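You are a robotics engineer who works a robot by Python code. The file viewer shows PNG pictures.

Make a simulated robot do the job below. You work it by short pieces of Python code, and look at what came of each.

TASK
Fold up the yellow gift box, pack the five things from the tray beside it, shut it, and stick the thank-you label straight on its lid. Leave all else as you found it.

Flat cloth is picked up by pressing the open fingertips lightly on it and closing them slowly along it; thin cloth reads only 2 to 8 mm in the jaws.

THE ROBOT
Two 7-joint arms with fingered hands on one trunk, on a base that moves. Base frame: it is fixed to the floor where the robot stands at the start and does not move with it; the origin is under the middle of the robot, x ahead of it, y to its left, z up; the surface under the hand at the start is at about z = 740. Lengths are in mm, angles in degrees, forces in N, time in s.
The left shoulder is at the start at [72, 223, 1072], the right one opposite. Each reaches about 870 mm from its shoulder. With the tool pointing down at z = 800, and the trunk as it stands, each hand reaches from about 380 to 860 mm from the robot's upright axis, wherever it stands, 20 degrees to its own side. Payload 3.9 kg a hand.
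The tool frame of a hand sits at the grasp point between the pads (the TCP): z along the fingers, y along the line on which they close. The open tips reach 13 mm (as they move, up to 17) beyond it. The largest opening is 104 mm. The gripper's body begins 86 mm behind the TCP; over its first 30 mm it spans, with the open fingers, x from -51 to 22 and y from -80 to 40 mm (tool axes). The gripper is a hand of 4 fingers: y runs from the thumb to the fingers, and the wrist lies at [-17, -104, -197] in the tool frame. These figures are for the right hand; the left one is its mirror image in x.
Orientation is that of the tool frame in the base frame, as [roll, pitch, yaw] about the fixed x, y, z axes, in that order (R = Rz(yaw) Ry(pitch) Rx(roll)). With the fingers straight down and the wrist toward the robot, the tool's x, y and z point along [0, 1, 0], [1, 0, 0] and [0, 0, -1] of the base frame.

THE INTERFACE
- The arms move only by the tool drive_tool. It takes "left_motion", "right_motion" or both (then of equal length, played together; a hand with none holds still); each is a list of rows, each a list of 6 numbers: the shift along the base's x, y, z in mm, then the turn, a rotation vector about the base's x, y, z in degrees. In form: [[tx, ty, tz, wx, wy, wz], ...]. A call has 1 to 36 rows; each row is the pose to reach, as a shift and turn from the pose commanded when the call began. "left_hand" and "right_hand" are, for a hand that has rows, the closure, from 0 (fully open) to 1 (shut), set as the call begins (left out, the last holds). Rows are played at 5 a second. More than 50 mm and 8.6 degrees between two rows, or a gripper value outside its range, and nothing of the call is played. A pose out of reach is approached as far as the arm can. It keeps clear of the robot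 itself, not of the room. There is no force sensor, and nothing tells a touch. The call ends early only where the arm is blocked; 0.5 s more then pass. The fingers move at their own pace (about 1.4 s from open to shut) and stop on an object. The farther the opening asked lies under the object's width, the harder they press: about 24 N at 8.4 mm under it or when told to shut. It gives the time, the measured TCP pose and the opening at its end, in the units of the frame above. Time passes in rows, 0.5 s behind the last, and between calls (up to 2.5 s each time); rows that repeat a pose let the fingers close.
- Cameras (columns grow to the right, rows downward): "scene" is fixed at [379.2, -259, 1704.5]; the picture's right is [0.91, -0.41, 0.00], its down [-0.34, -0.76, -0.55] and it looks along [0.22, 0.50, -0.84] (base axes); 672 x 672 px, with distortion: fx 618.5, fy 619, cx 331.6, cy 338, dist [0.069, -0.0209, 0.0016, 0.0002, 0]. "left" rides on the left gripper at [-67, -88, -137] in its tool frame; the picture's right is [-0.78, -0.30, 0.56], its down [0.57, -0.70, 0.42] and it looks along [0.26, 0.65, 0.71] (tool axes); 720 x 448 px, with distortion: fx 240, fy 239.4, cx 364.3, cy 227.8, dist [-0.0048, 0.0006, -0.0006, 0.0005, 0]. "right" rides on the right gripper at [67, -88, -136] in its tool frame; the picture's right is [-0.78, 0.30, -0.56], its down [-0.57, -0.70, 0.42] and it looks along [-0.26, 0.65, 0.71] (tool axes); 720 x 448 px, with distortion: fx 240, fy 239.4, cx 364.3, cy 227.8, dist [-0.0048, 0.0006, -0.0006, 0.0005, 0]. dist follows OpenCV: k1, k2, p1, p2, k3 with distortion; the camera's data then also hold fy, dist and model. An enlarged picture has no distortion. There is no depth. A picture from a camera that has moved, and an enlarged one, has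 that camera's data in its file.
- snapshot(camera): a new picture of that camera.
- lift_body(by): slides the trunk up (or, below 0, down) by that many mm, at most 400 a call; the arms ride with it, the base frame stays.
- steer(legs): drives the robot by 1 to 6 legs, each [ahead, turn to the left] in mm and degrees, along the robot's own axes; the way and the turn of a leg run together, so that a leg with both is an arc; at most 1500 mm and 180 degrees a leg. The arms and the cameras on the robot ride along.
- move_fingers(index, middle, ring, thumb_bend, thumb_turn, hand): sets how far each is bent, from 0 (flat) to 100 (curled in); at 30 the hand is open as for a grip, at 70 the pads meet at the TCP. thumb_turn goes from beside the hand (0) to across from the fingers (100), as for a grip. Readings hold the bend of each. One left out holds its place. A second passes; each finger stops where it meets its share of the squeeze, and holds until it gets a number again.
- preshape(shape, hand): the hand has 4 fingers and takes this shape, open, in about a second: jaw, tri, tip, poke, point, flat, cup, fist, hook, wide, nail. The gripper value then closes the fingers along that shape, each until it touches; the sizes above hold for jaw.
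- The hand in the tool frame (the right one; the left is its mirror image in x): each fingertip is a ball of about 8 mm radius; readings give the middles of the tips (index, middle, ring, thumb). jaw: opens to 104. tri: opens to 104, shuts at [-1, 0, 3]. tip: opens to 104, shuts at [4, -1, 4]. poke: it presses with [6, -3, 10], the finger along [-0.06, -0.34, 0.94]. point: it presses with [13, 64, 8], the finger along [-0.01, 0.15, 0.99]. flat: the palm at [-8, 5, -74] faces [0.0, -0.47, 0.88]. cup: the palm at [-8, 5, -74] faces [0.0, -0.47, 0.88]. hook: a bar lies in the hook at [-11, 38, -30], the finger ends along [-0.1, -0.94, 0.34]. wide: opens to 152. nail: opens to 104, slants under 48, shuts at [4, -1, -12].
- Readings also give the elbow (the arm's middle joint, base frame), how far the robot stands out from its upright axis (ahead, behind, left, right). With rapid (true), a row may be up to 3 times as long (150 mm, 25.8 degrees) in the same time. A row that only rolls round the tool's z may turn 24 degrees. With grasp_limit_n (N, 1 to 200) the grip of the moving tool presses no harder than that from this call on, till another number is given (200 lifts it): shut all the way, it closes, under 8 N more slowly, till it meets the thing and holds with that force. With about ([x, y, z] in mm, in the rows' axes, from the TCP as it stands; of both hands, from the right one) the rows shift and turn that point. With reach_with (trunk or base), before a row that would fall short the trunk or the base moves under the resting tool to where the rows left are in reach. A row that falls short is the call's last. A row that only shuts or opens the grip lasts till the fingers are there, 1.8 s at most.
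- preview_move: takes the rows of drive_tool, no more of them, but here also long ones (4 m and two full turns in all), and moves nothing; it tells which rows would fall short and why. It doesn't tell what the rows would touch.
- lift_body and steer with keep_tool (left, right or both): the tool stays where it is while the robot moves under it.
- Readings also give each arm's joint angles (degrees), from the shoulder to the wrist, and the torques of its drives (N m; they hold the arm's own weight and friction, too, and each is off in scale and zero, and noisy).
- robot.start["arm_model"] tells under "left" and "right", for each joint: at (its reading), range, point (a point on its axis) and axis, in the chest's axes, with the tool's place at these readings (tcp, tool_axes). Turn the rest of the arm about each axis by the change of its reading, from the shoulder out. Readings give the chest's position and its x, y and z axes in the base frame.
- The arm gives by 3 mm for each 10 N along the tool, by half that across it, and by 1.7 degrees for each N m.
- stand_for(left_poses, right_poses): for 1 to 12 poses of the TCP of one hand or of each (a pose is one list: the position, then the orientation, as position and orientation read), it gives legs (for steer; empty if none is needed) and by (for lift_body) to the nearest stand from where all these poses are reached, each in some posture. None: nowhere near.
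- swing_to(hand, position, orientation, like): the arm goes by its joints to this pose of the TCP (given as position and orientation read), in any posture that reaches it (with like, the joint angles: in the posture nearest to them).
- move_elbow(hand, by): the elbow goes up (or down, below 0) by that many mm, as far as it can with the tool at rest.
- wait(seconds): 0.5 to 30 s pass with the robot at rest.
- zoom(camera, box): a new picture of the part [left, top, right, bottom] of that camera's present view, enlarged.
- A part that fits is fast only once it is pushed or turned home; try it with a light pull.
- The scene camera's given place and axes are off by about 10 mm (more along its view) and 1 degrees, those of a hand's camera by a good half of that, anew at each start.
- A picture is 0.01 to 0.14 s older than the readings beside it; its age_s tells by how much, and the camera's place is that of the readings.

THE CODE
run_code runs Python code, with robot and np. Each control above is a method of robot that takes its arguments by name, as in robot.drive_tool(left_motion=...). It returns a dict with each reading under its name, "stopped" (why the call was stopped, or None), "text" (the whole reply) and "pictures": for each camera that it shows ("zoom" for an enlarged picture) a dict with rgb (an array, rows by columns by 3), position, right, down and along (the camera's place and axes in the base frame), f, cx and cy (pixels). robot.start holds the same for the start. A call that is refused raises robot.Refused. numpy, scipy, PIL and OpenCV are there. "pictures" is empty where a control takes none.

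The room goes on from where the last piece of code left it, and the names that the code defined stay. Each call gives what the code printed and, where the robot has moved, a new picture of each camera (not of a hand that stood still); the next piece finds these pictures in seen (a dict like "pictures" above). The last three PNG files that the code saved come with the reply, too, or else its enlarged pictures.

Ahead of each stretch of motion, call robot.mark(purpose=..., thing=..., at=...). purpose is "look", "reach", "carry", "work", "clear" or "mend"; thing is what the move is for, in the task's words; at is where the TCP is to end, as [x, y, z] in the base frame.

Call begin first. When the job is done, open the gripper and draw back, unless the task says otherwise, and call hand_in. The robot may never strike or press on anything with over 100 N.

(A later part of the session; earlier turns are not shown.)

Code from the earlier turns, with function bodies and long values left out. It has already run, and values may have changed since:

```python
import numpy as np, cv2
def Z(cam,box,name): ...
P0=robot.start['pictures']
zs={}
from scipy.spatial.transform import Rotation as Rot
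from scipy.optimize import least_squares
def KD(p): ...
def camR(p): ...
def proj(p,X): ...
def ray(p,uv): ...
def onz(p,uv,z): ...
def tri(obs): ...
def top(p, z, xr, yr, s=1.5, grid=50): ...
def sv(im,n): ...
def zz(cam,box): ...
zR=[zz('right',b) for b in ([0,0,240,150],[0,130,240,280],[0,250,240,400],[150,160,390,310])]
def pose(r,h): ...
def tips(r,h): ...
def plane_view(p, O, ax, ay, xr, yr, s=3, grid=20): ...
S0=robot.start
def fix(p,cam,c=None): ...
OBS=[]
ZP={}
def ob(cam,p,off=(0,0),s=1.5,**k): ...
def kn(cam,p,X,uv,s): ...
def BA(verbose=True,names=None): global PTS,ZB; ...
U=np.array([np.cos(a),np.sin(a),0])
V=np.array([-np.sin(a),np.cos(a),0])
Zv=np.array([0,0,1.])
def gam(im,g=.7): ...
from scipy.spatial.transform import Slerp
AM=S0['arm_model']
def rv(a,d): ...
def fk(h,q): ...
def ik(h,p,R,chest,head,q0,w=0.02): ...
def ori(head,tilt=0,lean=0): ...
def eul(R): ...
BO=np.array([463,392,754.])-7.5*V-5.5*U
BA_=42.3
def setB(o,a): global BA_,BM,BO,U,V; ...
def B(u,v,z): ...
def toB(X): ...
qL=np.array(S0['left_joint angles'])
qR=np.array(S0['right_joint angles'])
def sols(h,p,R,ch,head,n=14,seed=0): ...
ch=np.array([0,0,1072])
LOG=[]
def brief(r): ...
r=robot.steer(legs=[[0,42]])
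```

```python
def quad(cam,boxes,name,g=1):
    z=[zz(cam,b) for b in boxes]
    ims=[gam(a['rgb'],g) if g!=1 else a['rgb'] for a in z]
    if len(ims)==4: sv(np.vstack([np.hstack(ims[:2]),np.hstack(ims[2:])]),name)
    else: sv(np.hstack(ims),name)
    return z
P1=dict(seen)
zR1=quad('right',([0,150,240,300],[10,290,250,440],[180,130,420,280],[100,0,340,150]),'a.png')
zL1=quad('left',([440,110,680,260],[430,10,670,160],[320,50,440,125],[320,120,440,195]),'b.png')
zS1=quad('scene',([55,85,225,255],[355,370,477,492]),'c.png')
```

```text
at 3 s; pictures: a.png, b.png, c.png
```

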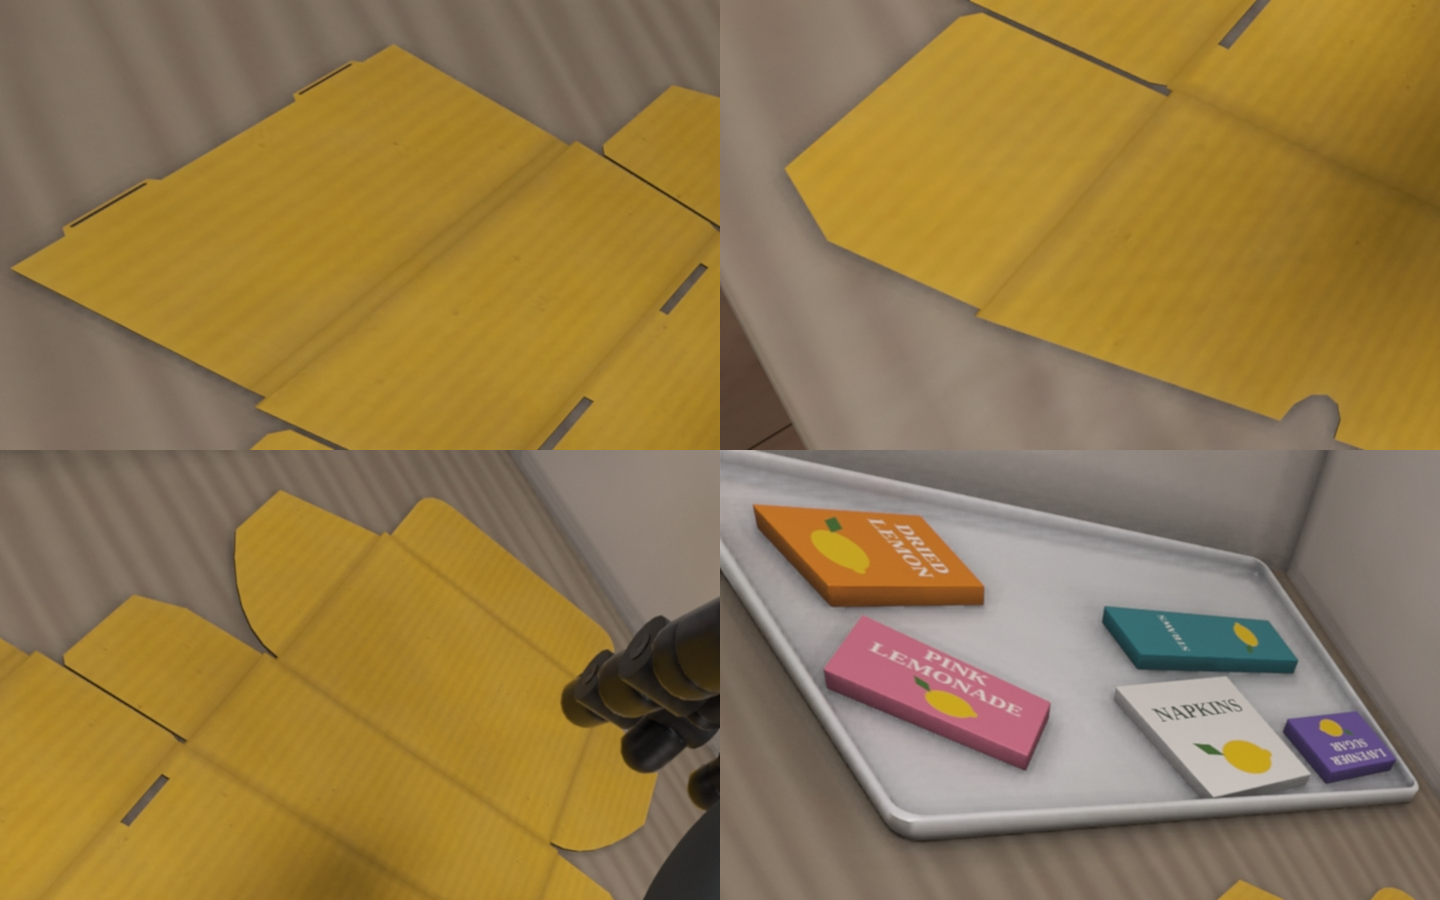

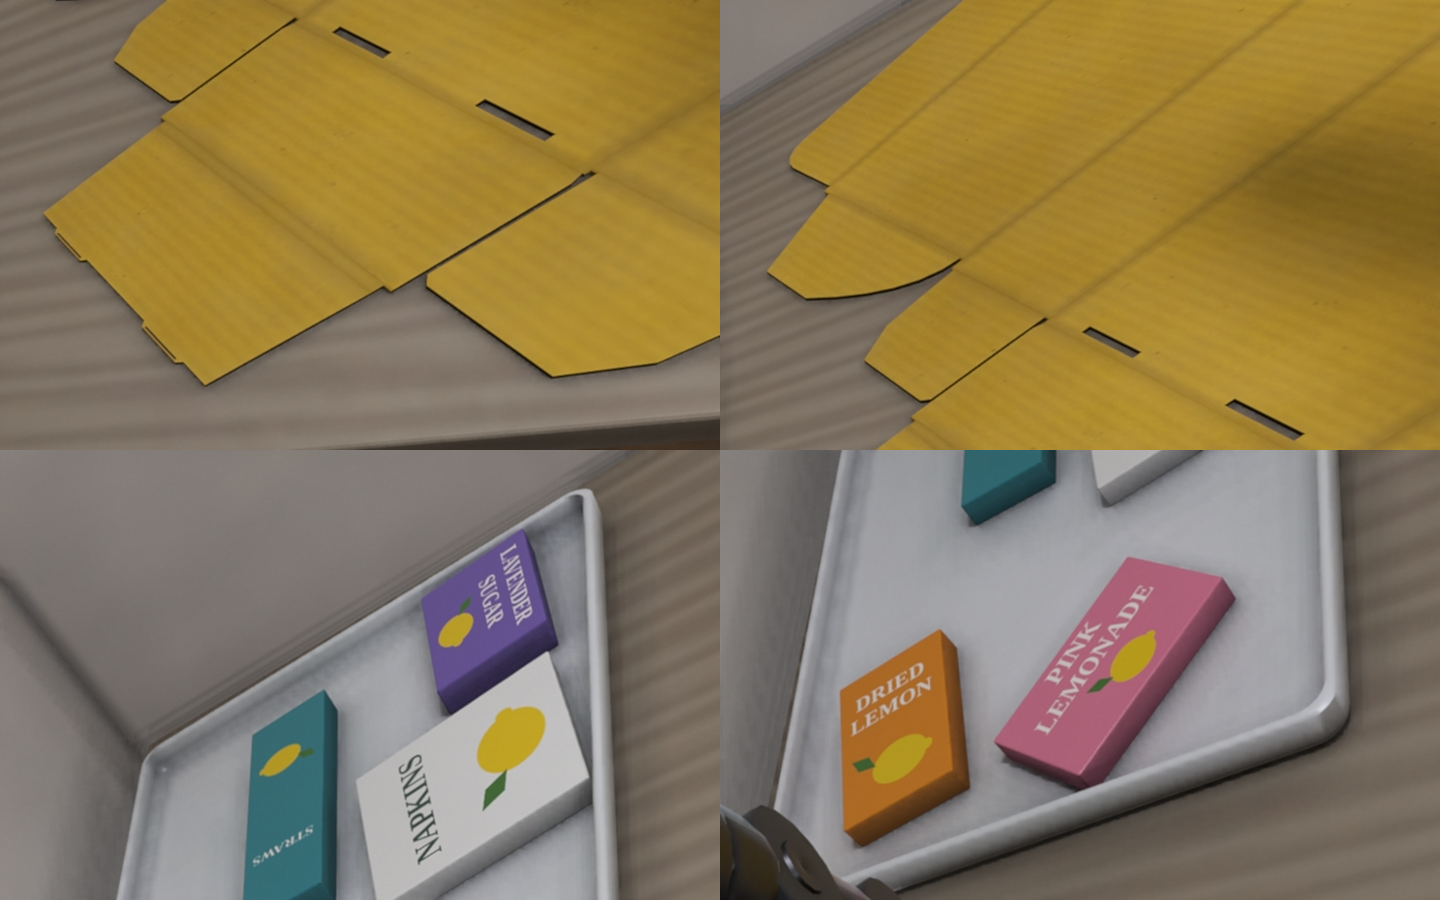

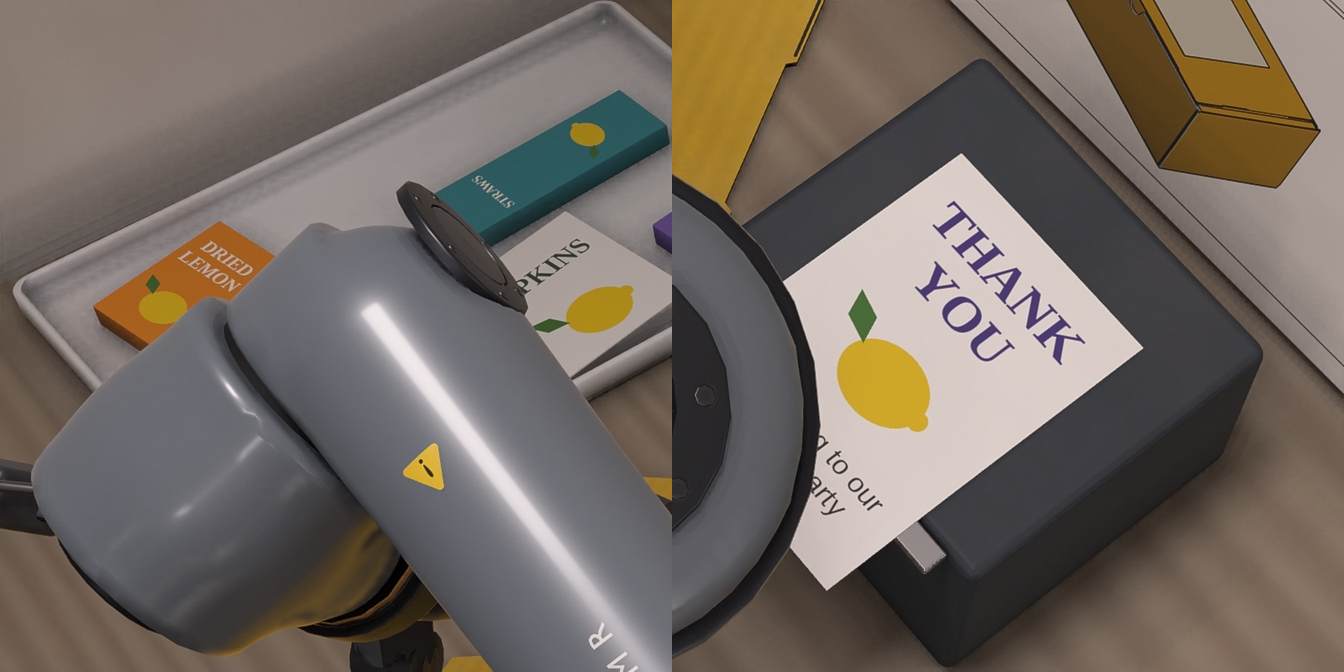

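```python
ob('right',zR1[0],LiB=(393,44),LiF=(11,268),LsF=(256,407),LsB=(576,141),eLB2=(673,85),sLB1=(702,263),sLB3=(668,315),sLF1=(583,396),sLF2=(594,401))
ob('right',zR1[1],(720,0),eLF2=(785,168),eLF3=(828,241),fwL=(976,316),nL=(1281,420),nR=(1334,441),sLF3=(1228,49),sLF4=(1218,44))
ob('right',zR1[2],(0,450),dL2=(280,490),dL1=(236,529),eLB3=(187,608),eLB2=(134,595),sLB1=(163,773),sLB3=(128,827),dR2=(643,824))
ob('left',zL1[0],LiB=(44,214),LiF=(205,384),LsF=(389,291),LsB=(161,121),eLF2=(553,376),eLF3=(658,363),eLB2=(114,61),sLB1=(332,32),sLB3=(391,52),sLF1=(475,105),sLF2=(485,99),sLF3=(555,134))
ob('left',zL1[1],(720,0),dL2=(767,271),dL1=(806,298),eLB3=(886,327),eLB2=(865,360))
# things
ob('right',zR1[3],(720,450),oA=(753,504),oB=(921,516),oC=(984,586),oD=(829,586),pA=(864,616),pB=(1050,703),pC=(1028,754),pD=(825,668),tA=(1104,606),tB=(1267,620),tC=(1298,660),tD=(1139,655),nA=(1116,686),nB=(1226,676),nC=(1310,776),nD=(1213,794),vA=(1285,718),vB=(1361,712),vC=(1396,761),vD=(1326,770),oD0=(833,605),oC0=(984,604),pC0=(1026,768),pD0=(825,685),tD0=(1138,669),vD0=(1325,782))
ob('left',zL1[2],(0,450),vB=(524,530),vA=(421,598),vD=(439,692),vC=(549,620),tB=(252,734),tC=(324,690),nA=(356,779),nB=(550,652),nC=(588,777))
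OBS[:]=[o for o in OBS if not (o[1] is zL1[2] and o[2] in('vA','vB','vC','vD','nA','nB','nC'))]
ob('left',zL1[2],(0,450),vB=(421,598),vC=(524,530),vA=(439,692),vD=(549,620),nB=(356,779+0),nC=(550,652),nD=(588,777))
OBS[:]=[o for o in OBS if not (o[1] is zL1[2] and o[2] in('nB','nC','nD'))]
ob('left',zL1[2],(0,450),nB=(356,779),nC=(550,652),nD=(588,777))
ob('left',zL1[3],(720,450),oA=(845,829),oB=(840,690),oC=(940,629),oD=(955,766),pA=(995,744),pB=(1129,557),pC=(1223,577),pD=(1082,776),oD0=(969,788),pC0=(1236,600))
ob('scene',zs['z2'],tA=(232,229),tB=(411,128),tC=(452,158),tD=(274,261),nA=(254,308),nB=(366,231),nC=(472,298),vA=(439,241),vB=(532,180),vC=(590,219),vD=(498,281),tD0=(276,274),vD0=(499,294))
ob('scene',zS1[0],oA=(93,305),oB=(220,221))
ob('scene',zS1[1],(672,0),lbA=(961,153),lbB=(1143,348),lbC=(827,590))
ob('right',zR[3],(720,450),lbA=(1001,562),lbB=(1152,628),lbC=(1077,839),lbD=(883,782))
ob('left',P0['left'],s=1.5,lbA=(567,44),lbB=(527,85),lbD=(668,48),lbC=(614,100))
OBS[:]=[o for o in OBS if not (o[1] is P0['left'])]
ob('left',P0['left'],s=1.0,lbA=(527,85),lbB=(567,44),lbC=(668,48),lbD=(614,100))
ZP['sLB1']=('base',.3);ZP['sLB3']=('base',.3)
BA()
for n,X in PTS.items(): print(n,X,toB(X))
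```

```text
{'scene': [0.25, -0.26, -0.55, 10.16, 0.56, 19.36], 'left': [0.32, 0.46, 0.14, 3.61, 2.32, 2.48], 'right': [0.37, -0.02, -0.05, 0.07, -1.99, 5.7]} zb 744.7751314496393 rms 0.7187675416178866
[(('right', 'RsB'), np.float64(-2.0)), (('right', 'RsF'), np.float64(-2.1)), (('right', 'RiF'), np.float64(-2.3)), (('right', 'eRF1'), np.float64(-2.9)), (('right', 'eRF2'), np.float64(-2.7)), (('right', 'eRF3'), np.float64(-3.0)), (('right', 'pD'), np.float64(2.6)), (('right', 'vD'), np.float64(3.7)), (('right', 'pC0'), np.float64(2.3)), (('left', 'lbC'), np.float64(2.3)), (('left', 'lbD'), np.float64(2.1))]
sd [0.2 0.1 0.1 2.1 2.5 1.7 0.1 0.2 0.1 0.9 0.8 1.1 0.2 0.1 0.1 0.8 0.8 1.1 1.3]
LiB [325.6 648.3 744.4] [ 76.4 289.5  -9.6]
LiF [217.4 548.9 744.9] [-70.5 288.8  -9.1]
LsB [387.8 590.6 743.4] [ 83.6 205.  -10.6]
LsF [269.5 481.8 743.4] [-77.1 204.2 -10.6]
RiB [713.  222.9 745.2] [  76.7 -285.9   -8.8]
RiF [605.1 124.8 745.4] [ -69.1 -285.9   -8.6]
RsB [661.4 291.  744.7] [  84.3 -200.8   -9.3]
RsF [542.9 182.4 744.6] [ -76.4 -201.3   -9.4]
card [726.  228.9 746.7] [  90.4 -290.2   -7.3]
dL1 [511.8 674.1 744.8] [231.5 183.3  -9.2]
dL2 [551.8 710.5 744.9] [285.6 183.3  -9.1]
dR1 [797.1 444.1 743.3] [ 287.7 -178.8  -10.7]
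dR2 [756.  406.2 743.4] [ 231.8 -179.2  -10.6]
eLB2 [440.5 623.8 744.9] [144.9 194.   -9.1]
eLB3 [467.2 614.8 743.5] [158.6 169.4 -10.5]
eLF2 [230.8 432.  744.6] [-139.3  193.3   -9.4]
eLF3 [238.2 405.1 744.4] [-151.9  168.5   -9.6]
eRB2 [699.2 339.4 744.8] [ 144.9 -190.4   -9.2]
eRB3 [692.7 366.  745.7] [ 158.  -166.3   -8.3]
eRF1 [530.8 185.6 745.2] [ -83.2 -190.8   -8.8]
eRF2 [490.2 148.4 745.6] [-138.3 -191.1   -8.4]
eRF3 [464.4 158.3 746.1] [-150.7 -166.4   -7.9]
fwL [267.8 365.5 744.3] [-156.7  119.3   -9.7]
lbA [688.7 109.9 817.8] [ -17.4 -353.1   63.8]
lbB [705.5  35.5 818.2] [ -55.  -419.5   64.2]
lbC [594.9  10.3 816.8] [-153.8 -363.6   62.8]
lbD [577.5  84.6 816.7] [-116.6 -297.    62.7]
nA [505.4 865.  756.3] [355.3 328.8   2.3]
nB [594.1 904.2 758.9] [447.3 298.1   4.9]
nC [636.7 813.8 757.6] [417.9 202.5   3.6]
nD [546.1 771.8 759.3] [322.7 232.4   5.3]
nL [340.3 286.  744.4] [-156.5   11.6   -9.6]
nR [354.8 269.4 743.9] [-156.9  -10.4  -10.1]
oA [333.8 935.2 761.3] [275.5 496.1   7.3]
oB [413.9 976.1 760.5] [362.3 472.5   6.5]
oC [439.1 924.6 760.4] [346.4 417.5   6.4]
oD [359.4 882.  762.1] [258.7 439.6   8.1]
oD0 [360.  886.7 746.4] [262.3 442.7  -7.6]
pA [372.3 869.5 757.3] [259.8 421.6   3.3]
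pB [458.1 829.7 759.2] [296.5 334.5   5.2]
pC [436.4 779.5 759.2] [246.7 312.    5.2]
pC0 [436.2 780.1 746.5] [246.9 312.6  -7.5]
pD [349.8 816.8 758.6] [207.7 397.8   4.6]
sLB1 [430.4 511.4 744.8] [ 61.8 117.7  -9.2]
sLB3 [408.7 486.  744.8] [ 28.7 113.5  -9.2]
sLF1 [368.  454.7 744.7] [-22.5 117.8  -9.3]
sLF2 [370.8 451.5 744.8] [-22.6 113.6  -9.2]
sLF3 [346.6 429.7 744.8] [-55.1 113.7  -9.2]
sLF4 [343.9 433.  744.8] [-54.9 117.9  -9.2]
sRB1 [586.6 339.4 744.8] [  61.6 -114.7   -9.2]
sRB2 [583.9 342.4 744.8] [  61.6 -110.6   -9.2]
tA [513.1 938.1 762.7] [410.1 377.6   8.7]
tB [655.3 991.2 761.1] [551.1 321.3   7.1]
tC [670.9 950.7 759.7] [535.4 280.8   5.7]
tD [530.5 906.  754.7] [401.4 342.2   0.7]
tD0 [528.8 898.6 749.5] [395.2 337.8  -4.5]
vA [633.9 870.2 760.7] [453.7 246.1   6.7]
vB [713.2 904.9 760.2] [535.8 218.4   6.2]
vC [734.5 853.5 758.7] [517.  166.    4.7]
vD [656.3 819.1 760.1] [435.9 193.3   6.1]
vD0 [657.3 822.9 746.1] [439.3 195.4  -7.9]
at 3 s; pictures: none, as the robot has not moved
```

```python
setB(B(3.4,1.6,0)*[1,1,0]+[0,0,744.8],42.4)
print(BO)
last=r
CMD={h:pose(r,h) for h in ('left','right')}
def sync(r,hs=('left','right')):
    for h in hs: CMD[h]=pose(r,h)
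def bo(head,tilt=0,lean=0): return ori(BA_+head,tilt,lean)
def rows_of(h,poses):
    p0,R0=CMD[h]
    return [np.r_[p-p0,np.degrees(Rot.from_matrix(R@R0.T).as_rotvec())].round(3).tolist() for p,R in poses]
def path(start,wps,step=35,dstep=7,n=None,ease=True,smooth=0):
    # even, eased rows through waypoints
    W=[start]+list(wps)
    d=[max(np.linalg.norm(b[0]-a[0])/step,np.degrees(Rot.from_matrix(b[1]@a[1].T).magnitude())/dstep,1e-4) for a,b in zip(W,W[1:])]
    s=np.r_[0,np.cumsum(d)]
    if n is None: n=max(2,int(np.ceil(s[-1]+(1.5 if ease else 0))))
    t=np.arange(1,n+1)/n
    if ease and n>3:
        v=np.minimum(1,np.minimum(np.arange(1,n+1),np.arange(n,0,-1))/2.5); t=np.cumsum(v)/v.sum()
    sl=Slerp(s,Rot.from_matrix([w[1] for w in W])); P=np.array([w[0] for w in W])
    def at(x):
        x=min(max(x,0),s[-1]); return np.array([np.interp(x,s,P[:,k]) for k in range(3)]),sl(x).as_matrix()
    out=[]
    for x in t*s[-1]:
        p,R=at(x)
        if smooth:
            w=min(smooth,x,s[-1]-x); p=np.mean([at(x+e*w)[0] for e in np.linspace(-1,1,9)],0)
        out.append((p,R))
    return out
def play(L=None,R=None,lh=None,rh=None,preview=False,quiet=False,**kw):
    global last
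    n=max(len(L or []),len(R or []));a={}
    for h,P,g in (('left',L,lh),('right',R,rh)):
        if P:
            P=list(P)+[P[-1]]*(n-len(P)); a[h+'_motion']=rows_of(h,P)
            if g is not None and not preview: a[h+'_hand']=g
    if preview:
        print(robot.preview_move(**a)['text']); return
    r=robot.drive_tool(**a,**kw); last=r; LOG.append(r)
    for h,P in (('left',L),('right',R)):
        if P: CMD[h]=P[-1]
    if not quiet or r['stopped']: show(r)
    return r
def show(r):
    brief(r)
    for h in ('left','right'):
        p,R=pose(r,h)
        print('  ',h,'err',toB(p)-toB(CMD[h][0]),np.degrees(Rot.from_matrix(R@CMD[h][1].T).as_rotvec())@BM,'tips',np.round(toB(tips(r,h)),1).tolist())
    if r['stopped']: print(r['text'][:400])
ch=np.array([0,0,1072.])
for nm,h,p,R in [('prehold','right',B(20,-45,110),bo(70)),('hold','right',B(20,-45,10),bo(70)),('scoop','left',B(-165,45,10),bo(-20,20)),('scoop0','left',B(-165,45,10),bo(-10,15)),('top','left',B(-45,60,65),bo(-20,5))]:
    for q in sols(h,p,R,ch,42): print(nm,q,'elbow',fk(h,q)[2][3]+[0,0,1072])
```

```text
[465.3 386.2 744.8]
prehold [ 46.   27.1 -22.5  91.3  65.2 -86.9 -26.8] elbow [ 309.9 -311.2  917.9]
prehold [  47.4   25.3  -13.2   70.5 -116.4   87.1  132.2] elbow [ 316.  -305.   923.2]
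hold [ 39.2  24.6 -26.5  85.8  61.3 -77.5 -33.9] elbow [ 285.7 -306.   886.1]
hold [ 42.6  31.9 -34.8  86.7  68.9 -71.1 -30.8] elbow [ 293.9 -333.1  910.2]
hold [ 110.9   30.8 -139.4   72.1 -162.   -31.3  -83.8] elbow [ 363.8 -238.1 1190.5]
hold [  40.3   22.   -14.8   65.3 -119.1   78.2  124.1] elbow [ 291.7 -297.2  888.9]
scoop [ -7.6  22.9 -48.9 130.3 -22.5 -59.8  37.3] elbow [ 48.2 314.8 797.2]
scoop [ 21.1  49.7 -70.1 132.4 -18.9 -65.3  74.1] elbow [180.  418.6 885. ]
scoop [ 120.5   24.5 -130.   131.2 -162.    66.9  -31.2] elbow [ 346.9  188.7 1230.5]
scoop0 [  0.2  22.7 -53.7 128.2 -25.3 -74.6  49.7] elbow [ 88.3 312.3 796.1]
scoop0 [ 27.6  45.  -73.4 131.8 -13.2 -80.4  80.1] elbow [211.4 396.4 882.7]
scoop0 [  69.1   52.6  -85.1  131.5 -162.    79.   -84. ] elbow [ 326.1  381.9 1043.2]
top [ 25.6  22.6 -36.9 116.3  13.8 -82.8  33.3] elbow [225.3 305.7 837.3]
top [ 41.9  45.6 -55.3 119.6  26.8 -72.   55.8] elbow [273.9 387.4 933.2]
top [  38.    40.1  -33.5  107.8 -143.8   74.2 -148.6] elbow [270.  373.6 914.3]
at 3 s; pictures: none, as the robot has not moved
```

```python
robot.mark(purpose='reach',thing='yellow gift box',at=B(20,-45,12).tolist())
pp,RR=B(20,-45,120),bo(70)
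r=robot.swing_to(hand='right',position=pp.tolist(),orientation=eul(RR),like=[46,29,-25,91,66,-85,-26]);last=r;LOG.append(r)
CMD['right']=(pp,RR);show(r)
```

```text
t=7.9 stopped=None base=[0.7, 6.5, 41.8] chest=[0.8, -0.3, 1070.4]
 left B[-138.9  415.9  242.8] w=104.1 bend=[30.0, 30.0, 30.0, 30.0, 98.0] q=[5, 60, 26, 133, 64, -100, 26] elbow=[-234.3, 433.8, 944.0]
 right B[ 20.4 -44.2 120.6] w=103.8 bend=[30.0, 30.0, 30.0, 30.0, 98.0] q=[48, 29, -24, 92, 68, -86, -25] elbow=[444.0, -29.5, 927.3]
   left err [-0.1  0.2  0.2] [0.  0.2 0. ] tips [[-80.0, 403.9, 240.2], [-78.2, 426.5, 238.6], [-78.4, 450.1, 242.1], [-198.8, 416.6, 242.7]]
   right err [0.4 0.8 0.6] [ 0.1  0.1 -0.1] tips [[29.3, 15.3, 117.8], [52.2, 8.7, 116.3], [73.4, 0.4, 120.6], [-0.2, -100.2, 119.7]]
at 8 s; pictures: scene, right
```

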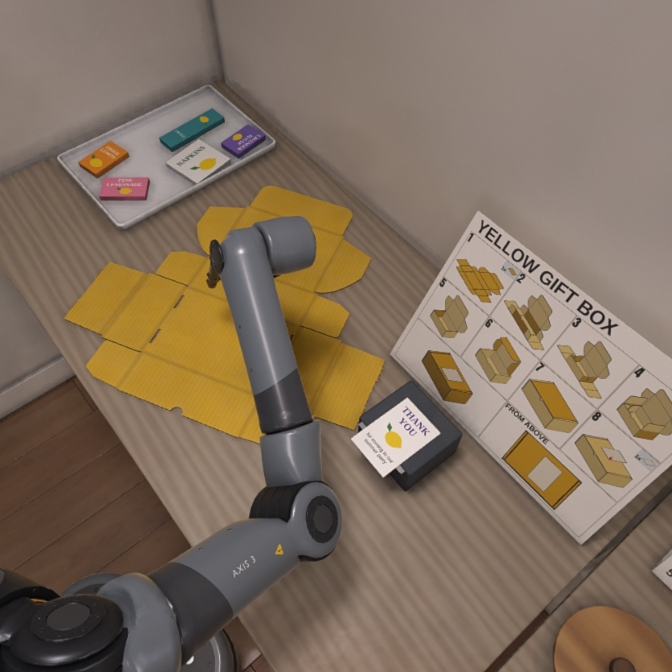

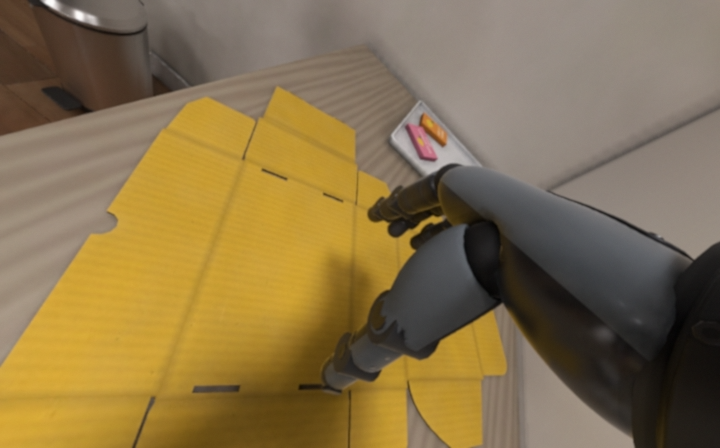

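```python
zR2=quad('right',([150,70,390,220],[120,298,360,448],[40,150,280,300],[330,298,570,448]),'a.png')
zS2=quad('scene',([60,120,172,232],[160,95,272,207],[255,340,367,452],[340,375,452,487]),'b.png')
```

```text
at 8 s; pictures: a.png, b.png
```

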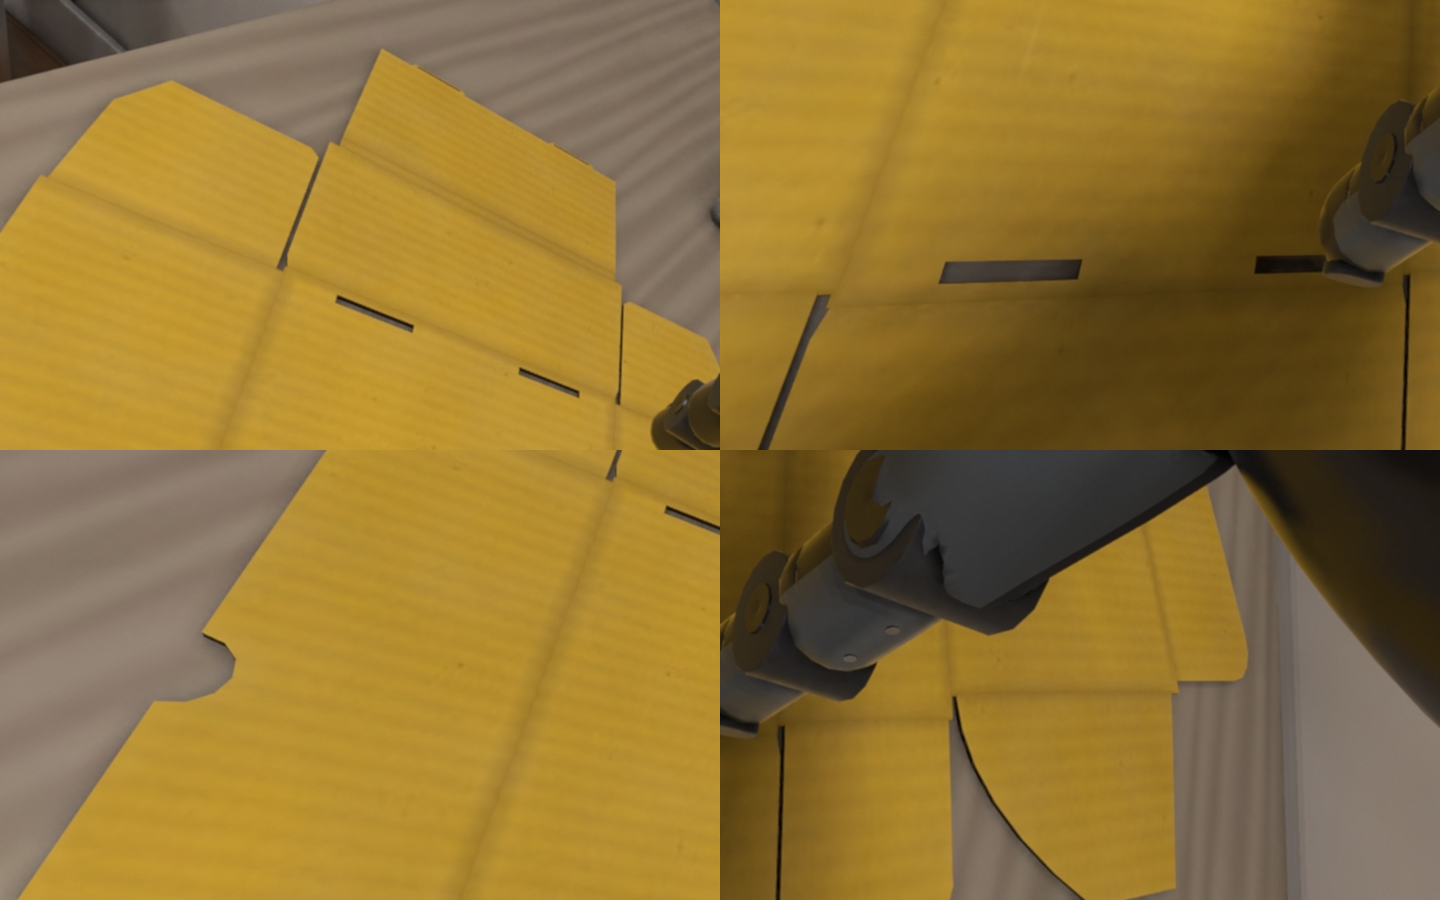

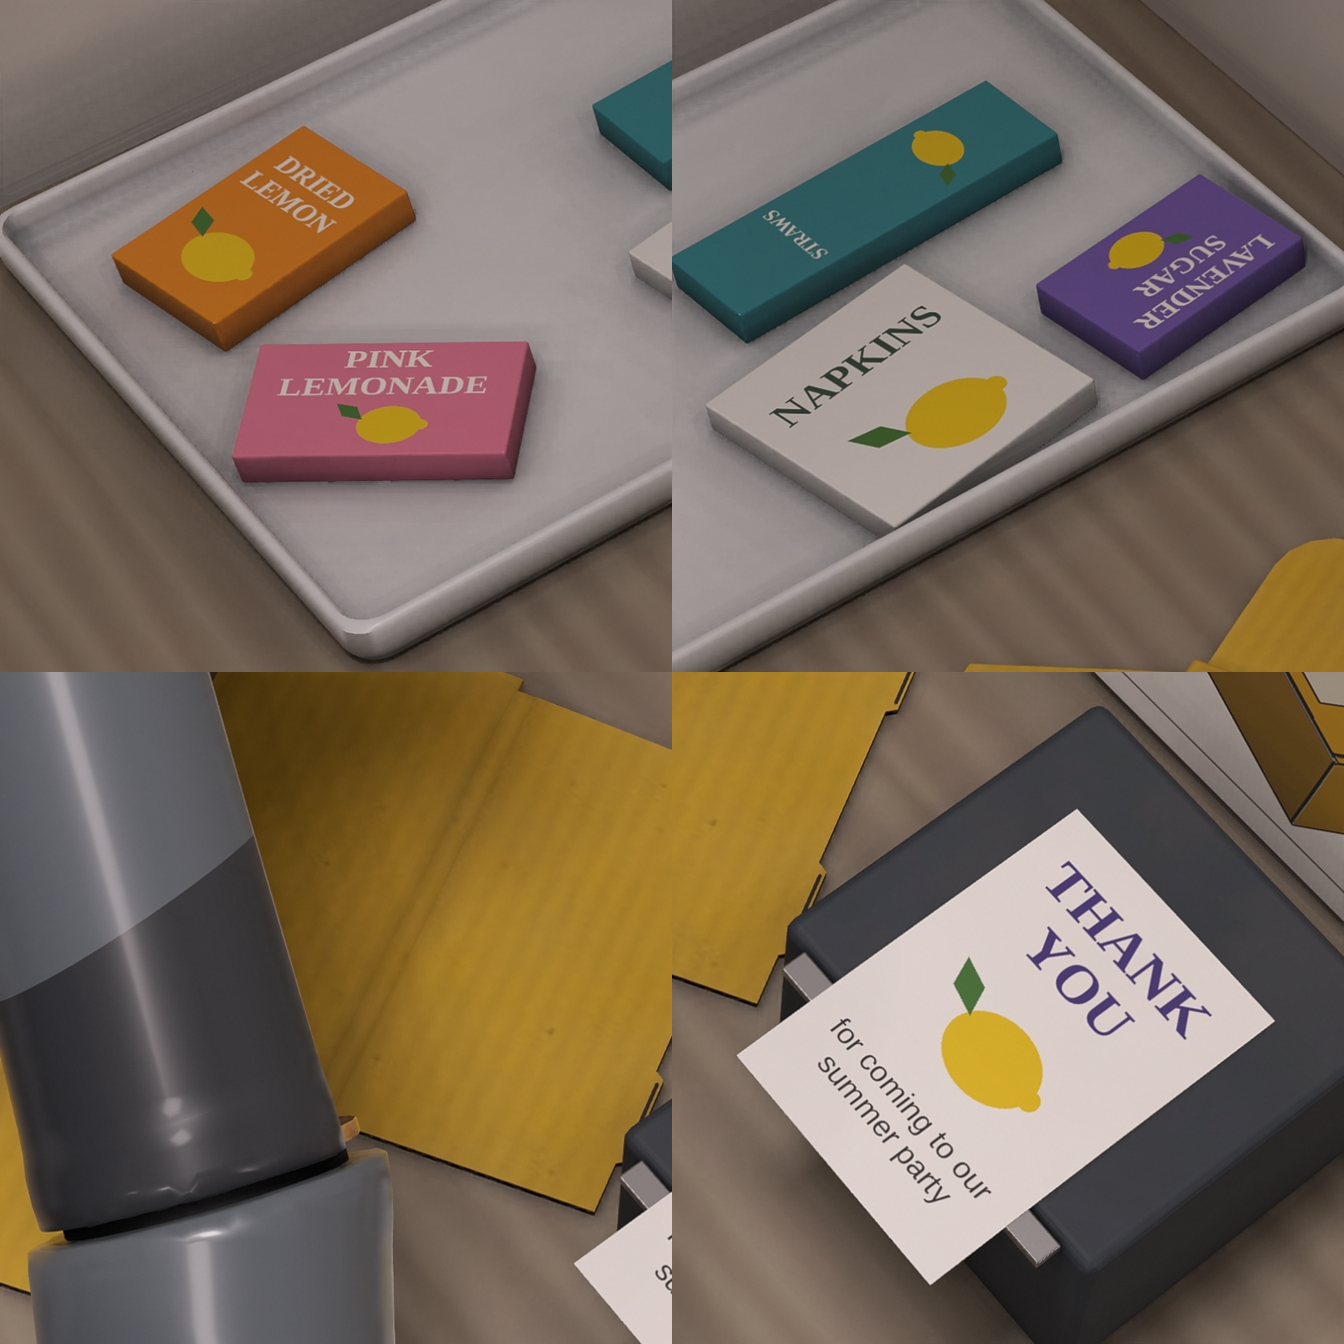

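```python
ob('right',zR2[0],LiF=(382,49),LiB=(615,181),LsF=(330,142),LsB=(621,286),eLF2=(173,81),eLF3=(114,98),fwL=(40,175),sLF4=(338,295),sLF3=(335,302),sLF1=(414,326),sLF2=(412,332),sLB1=(579,392),sLB3=(518,374))
ob('right',zR2[1],(720,0),sRF1=(1082,259),sRF2=(946,262))
ob('right',zR2[2],(0,450),nL=(202,633),nR=(153,701))
ob('right',zR2[3],(720,450),dR1=(1176,888))
ob('scene',zS2[0],oA=(112,254),oB=(304,126),oC=(406,190),oD=(219,322),oD0=(225,350),pA=(259,345),pB=(528,342),pC=(506,453),pD=(233,457),pC0=(514,478),pD0=(241,481))
ob('scene',zS2[1],(672,0),nD=(893,526))
ob('scene',zS2[3],(672,672),RiF=(757,1002),lbA=(1077,809),lbB=(1275,1020),lbC=(930,1285),lbD=(737,1055))
OBS[:]=[o for o in OBS if not (o[1] is zR1[3] and o[2] in('pD','vD','pC0','tD','tD0'))]
BA()
for n in ['nL','nR','fwL','sLF1','sRB1','LiF','RiF','eLB2','lbA','lbB','lbC','lbD']: print(n,PTS[n],toB(PTS[n]))
Lp=path(CMD['left'],[(B(-190,200,170),bo(-10,5)),(B(-185,50,60),bo(-20,20))],step=40)
Rp=path(CMD['right'],[(B(0,-40,20),bo(80))],n=len(Lp))
play(Lp,Rp,preview=True)
```

```text
{'scene': [0.11, -0.27, -0.48, 10.45, 2.51, 19.43], 'left': [0.27, 0.63, 0.13, 3.77, 2.88, 3.07], 'right': [0.19, -0.05, -0.05, -0.42, -1.87, 6.32]} zb 743.1577228727267 rms 0.680172066947658
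[(('left', 'dR1'), np.float64(2.4)), (('right', 'eRB3'), np.float64(-2.1)), (('right', 'RsB'), np.float64(-2.1)), (('right', 'RsF'), np.float64(-2.2)), (('right', 'eRF1'), np.float64(-3.0)), (('right', 'eRF2'), np.float64(-2.9)), (('right', 'eRF3'), np.float64(-3.3)), (('left', 'lbC'), np.float64(2.6))]
sd [0.1 0.1 0.  1.7 1.5 1.3 0.1 0.1 0.1 0.8 0.7 0.7 0.1 0.1 0.1 0.6 0.6 0.7 0.8]
nL [341.1 287.  742.9] [-158.7   10.5   -1.9]
nR [355.5 270.5 742.5] [-159.1  -11.4   -2.3]
fwL [268.3 366.3 742.8] [-158.9  118.2   -2. ]
sLF1 [368.7 456.2 743.1] [-24.2 116.9  -1.7]
sRB1 [587.8 340.9 743.2] [  59.9 -116.    -1.6]
LiF [217.5 550.5 743.3] [-72.2 288.4  -1.5]
RiF [606.5 125.3 743.4] [ -71.7 -287.8   -1.4]
eLB2 [441.1 625.6 743.9] [143.5 193.1  -0.9]
lbA [690.1 110.6 816.7] [ -19.9 -355.1   71.9]
lbB [706.9  36.2 817.3] [ -57.6 -421.4   72.5]
lbC [595.9  10.8 815.7] [-156.7 -365.3   70.9]
lbD [579.2  85.3 815. ] [-118.9 -299.    70.2]
left hand would fall short: row 4, 5, 6, 7, 8, 9, 10, 11, 12 (row 4: joint 4, 6 at its end (1 is at the shoulder); short by 41.0 mm and 2.0 degrees; another posture of the arm reaches the last pose; with reach_with the robot looks for a place from which the rows are in reach)
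left fingertips at the last pose, as now bent (base frame): [[353.0, 309.0, 822.0], [345.0, 331.0, 821.0], [335.0, 353.0, 825.0], [244.0, 277.0, 783.0]]
right fingertips at the last pose, as now bent (base frame): [[451.0, 400.0, 762.0], [469.0, 413.0, 761.0], [490.0, 426.0, 765.0], [524.0, 306.0, 764.0]]
at 8 s; pictures: scene
```

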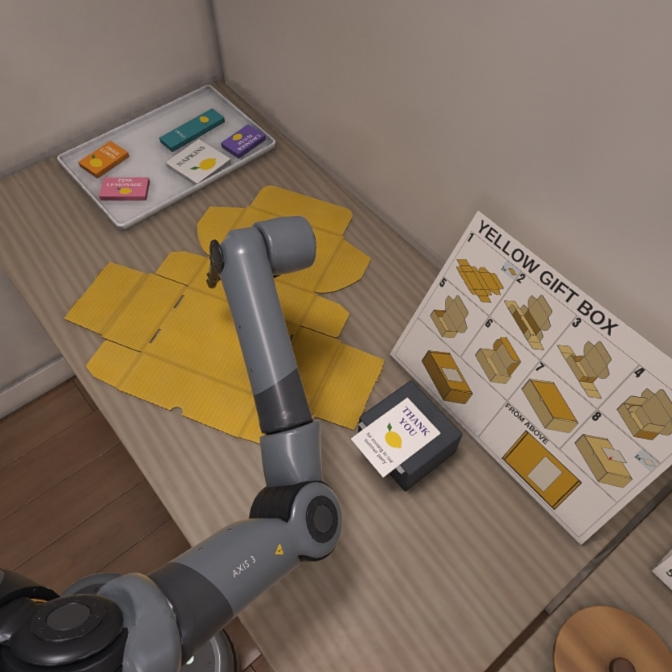

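```python
setB(B(1.0,0.2,-1.6),42.4)
Lp=path(CMD['left'],[(B(-110,330,150),bo(-8,0)),(B(-130,170,85),bo(-14,10)),(B(-170,55,52),bo(-18,20))],step=40,smooth=1)
Rp=path(CMD['right'],[(B(0,-40,20),bo(80))],n=len(Lp))
play(Lp,Rp,preview=True)
```

```text
every row is in reach
left fingertips at the last pose, as now bent (base frame): [[361.0, 326.0, 812.0], [352.0, 347.0, 811.0], [341.0, 369.0, 815.0], [253.0, 290.0, 773.0]]
right fingertips at the last pose, as now bent (base frame): [[451.0, 401.0, 760.0], [470.0, 414.0, 759.0], [490.0, 427.0, 763.0], [525.0, 307.0, 762.0]]
at 8 s; pictures: scene
```

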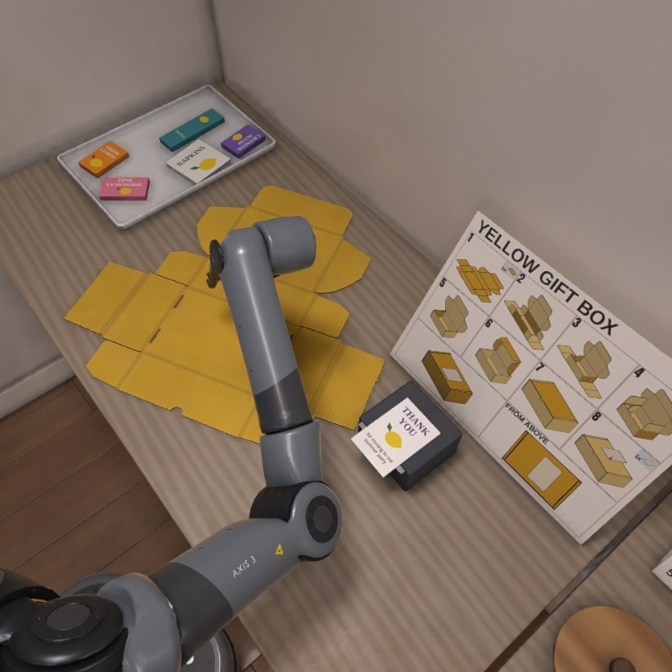

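```python
Rp=path(CMD['right'],[(B(0,-40,24),bo(80,1.2))],n=len(Lp)-3)+[(B(0,-40,z),bo(80,1.2)) for z in (16,11,8.5)]
robot.mark(purpose='reach',thing='front wall of the yellow gift box',at=Lp[-1][0].tolist())
r=play(Lp,Rp)
print(r['right_joint torques'],r['right_fingertips'])
r=robot.move_fingers(index=15,middle=15,ring=15,thumb_bend=78,hand='left');last=r;LOG.append(r);show(r);print(r['left_fingertips'])
```

```text
t=11.1 stopped=None base=[0.7, 6.5, 41.8] chest=[0.6, -0.7, 1070.5]
 left B[-169.3   55.1   52.5] w=103.5 bend=[30.0, 30.0, 30.0, 30.0, 98.0] q=[5, 36, -54, 137, -19, -70, 52] elbow=[-166.8, 350.4, 822.8]
 right B[  1.1 -40.6   9.8] w=103.8 bend=[30.0, 30.0, 30.0, 30.0, 98.0] q=[40, 27, -28, 87, 69, -79, -42] elbow=[424.7, -47.6, 893.8]
   left err [0.7 0.1 0.5] [-0.  -0.   0.2] tips [[-119.2, 27.0, 70.4], [-110.3, 47.8, 69.5], [-104.6, 70.8, 72.6], [-222.7, 72.4, 31.7]]
   right err [ 1.1 -0.6  1.3] [ 0.1 -0.3 -0.1] tips [[-0.5, 19.6, 8.3], [23.3, 17.1, 6.9], [45.6, 12.5, 11.4], [-9.5, -99.3, 7.5]]
[15.86, 3.9, 5.54, 5.71, -0.33, 0.31, 0.02] [[12.1, 58.9, 2.9], [-11.7, 60.6, 4.4], [-34.5, 60.1, 0.0], [0.1, -59.7, 0.8]]
t=12.3 stopped=None base=[0.7, 6.5, 41.8] chest=[0.6, -0.7, 1070.4]
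 left B[-169.2   55.5   52.7] w=55.6 bend=[18.0, 15.0, 15.0, 78.0, 98.0] q=[5, 36, -54, 137, -18, -70, 52] elbow=[-166.8, 350.4, 822.8]
 right B[  1.1 -40.6   9.8] w=103.7 bend=[30.0, 30.0, 30.0, 30.0, 98.0] q=[40, 27, -28, 87, 69, -79, -42] elbow=[424.7, -47.6, 893.8]
   left err [0.8 0.5 0.7] [-0.1  0.1  0.2] tips [[-109.3, 21.4, 83.1], [-91.5, 42.3, 83.6], [-88.3, 68.0, 87.9], [-168.3, 45.6, 55.9]]
   right err [ 1.1 -0.6  1.3] [ 0.1 -0.3 -0.1] tips [[-0.5, 19.6, 8.3], [23.3, 17.1, 6.9], [45.6, 12.5, 11.4], [-9.5, -99.3, 7.5]]
[[-14.2, 73.8, -5.6], [11.2, 83.9, -2.5], [36.6, 80.8, -8.3], [-9.1, 4.7, -1.7]]
at 12 s; pictures: scene, right, left
```

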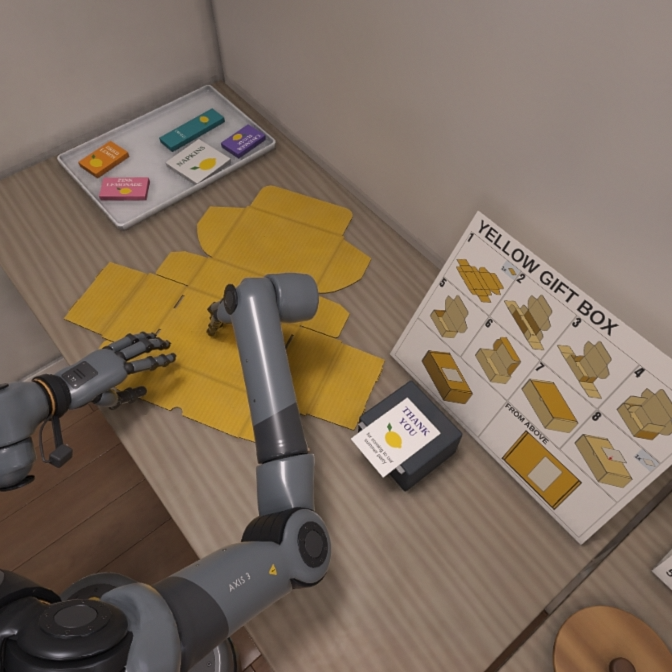

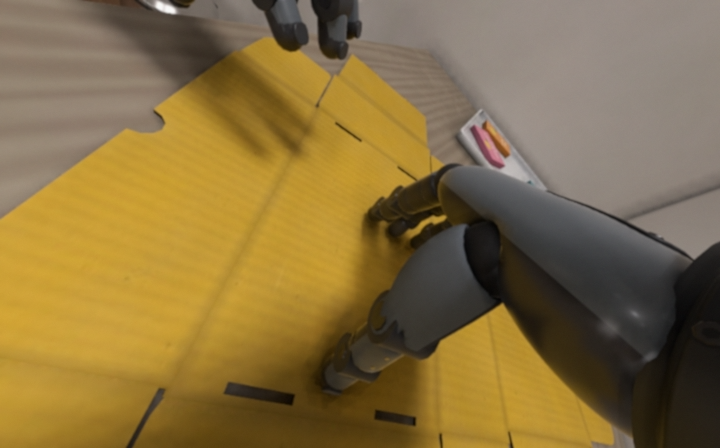

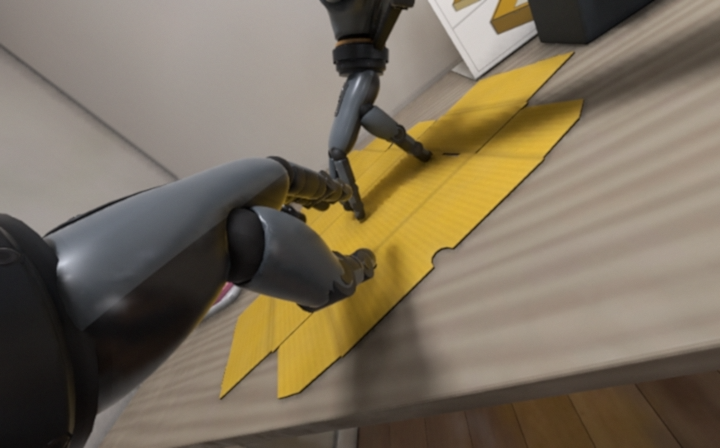

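```python
zL3=quad('left',([290,215,410,290],[320,140,440,215],[400,180,640,330],[200,260,440,410]),'a.png',.7)
zR3=quad('right',([260,0,380,75],[340,180,460,255],[280,330,400,405],[200,350,320,425]),'b.png',.7)
zS3=quad('scene',([90,325,180,415],[100,370,156,426]),'c.png',.7)
```

```text
at 12 s; pictures: a.png, b.png, c.png
```

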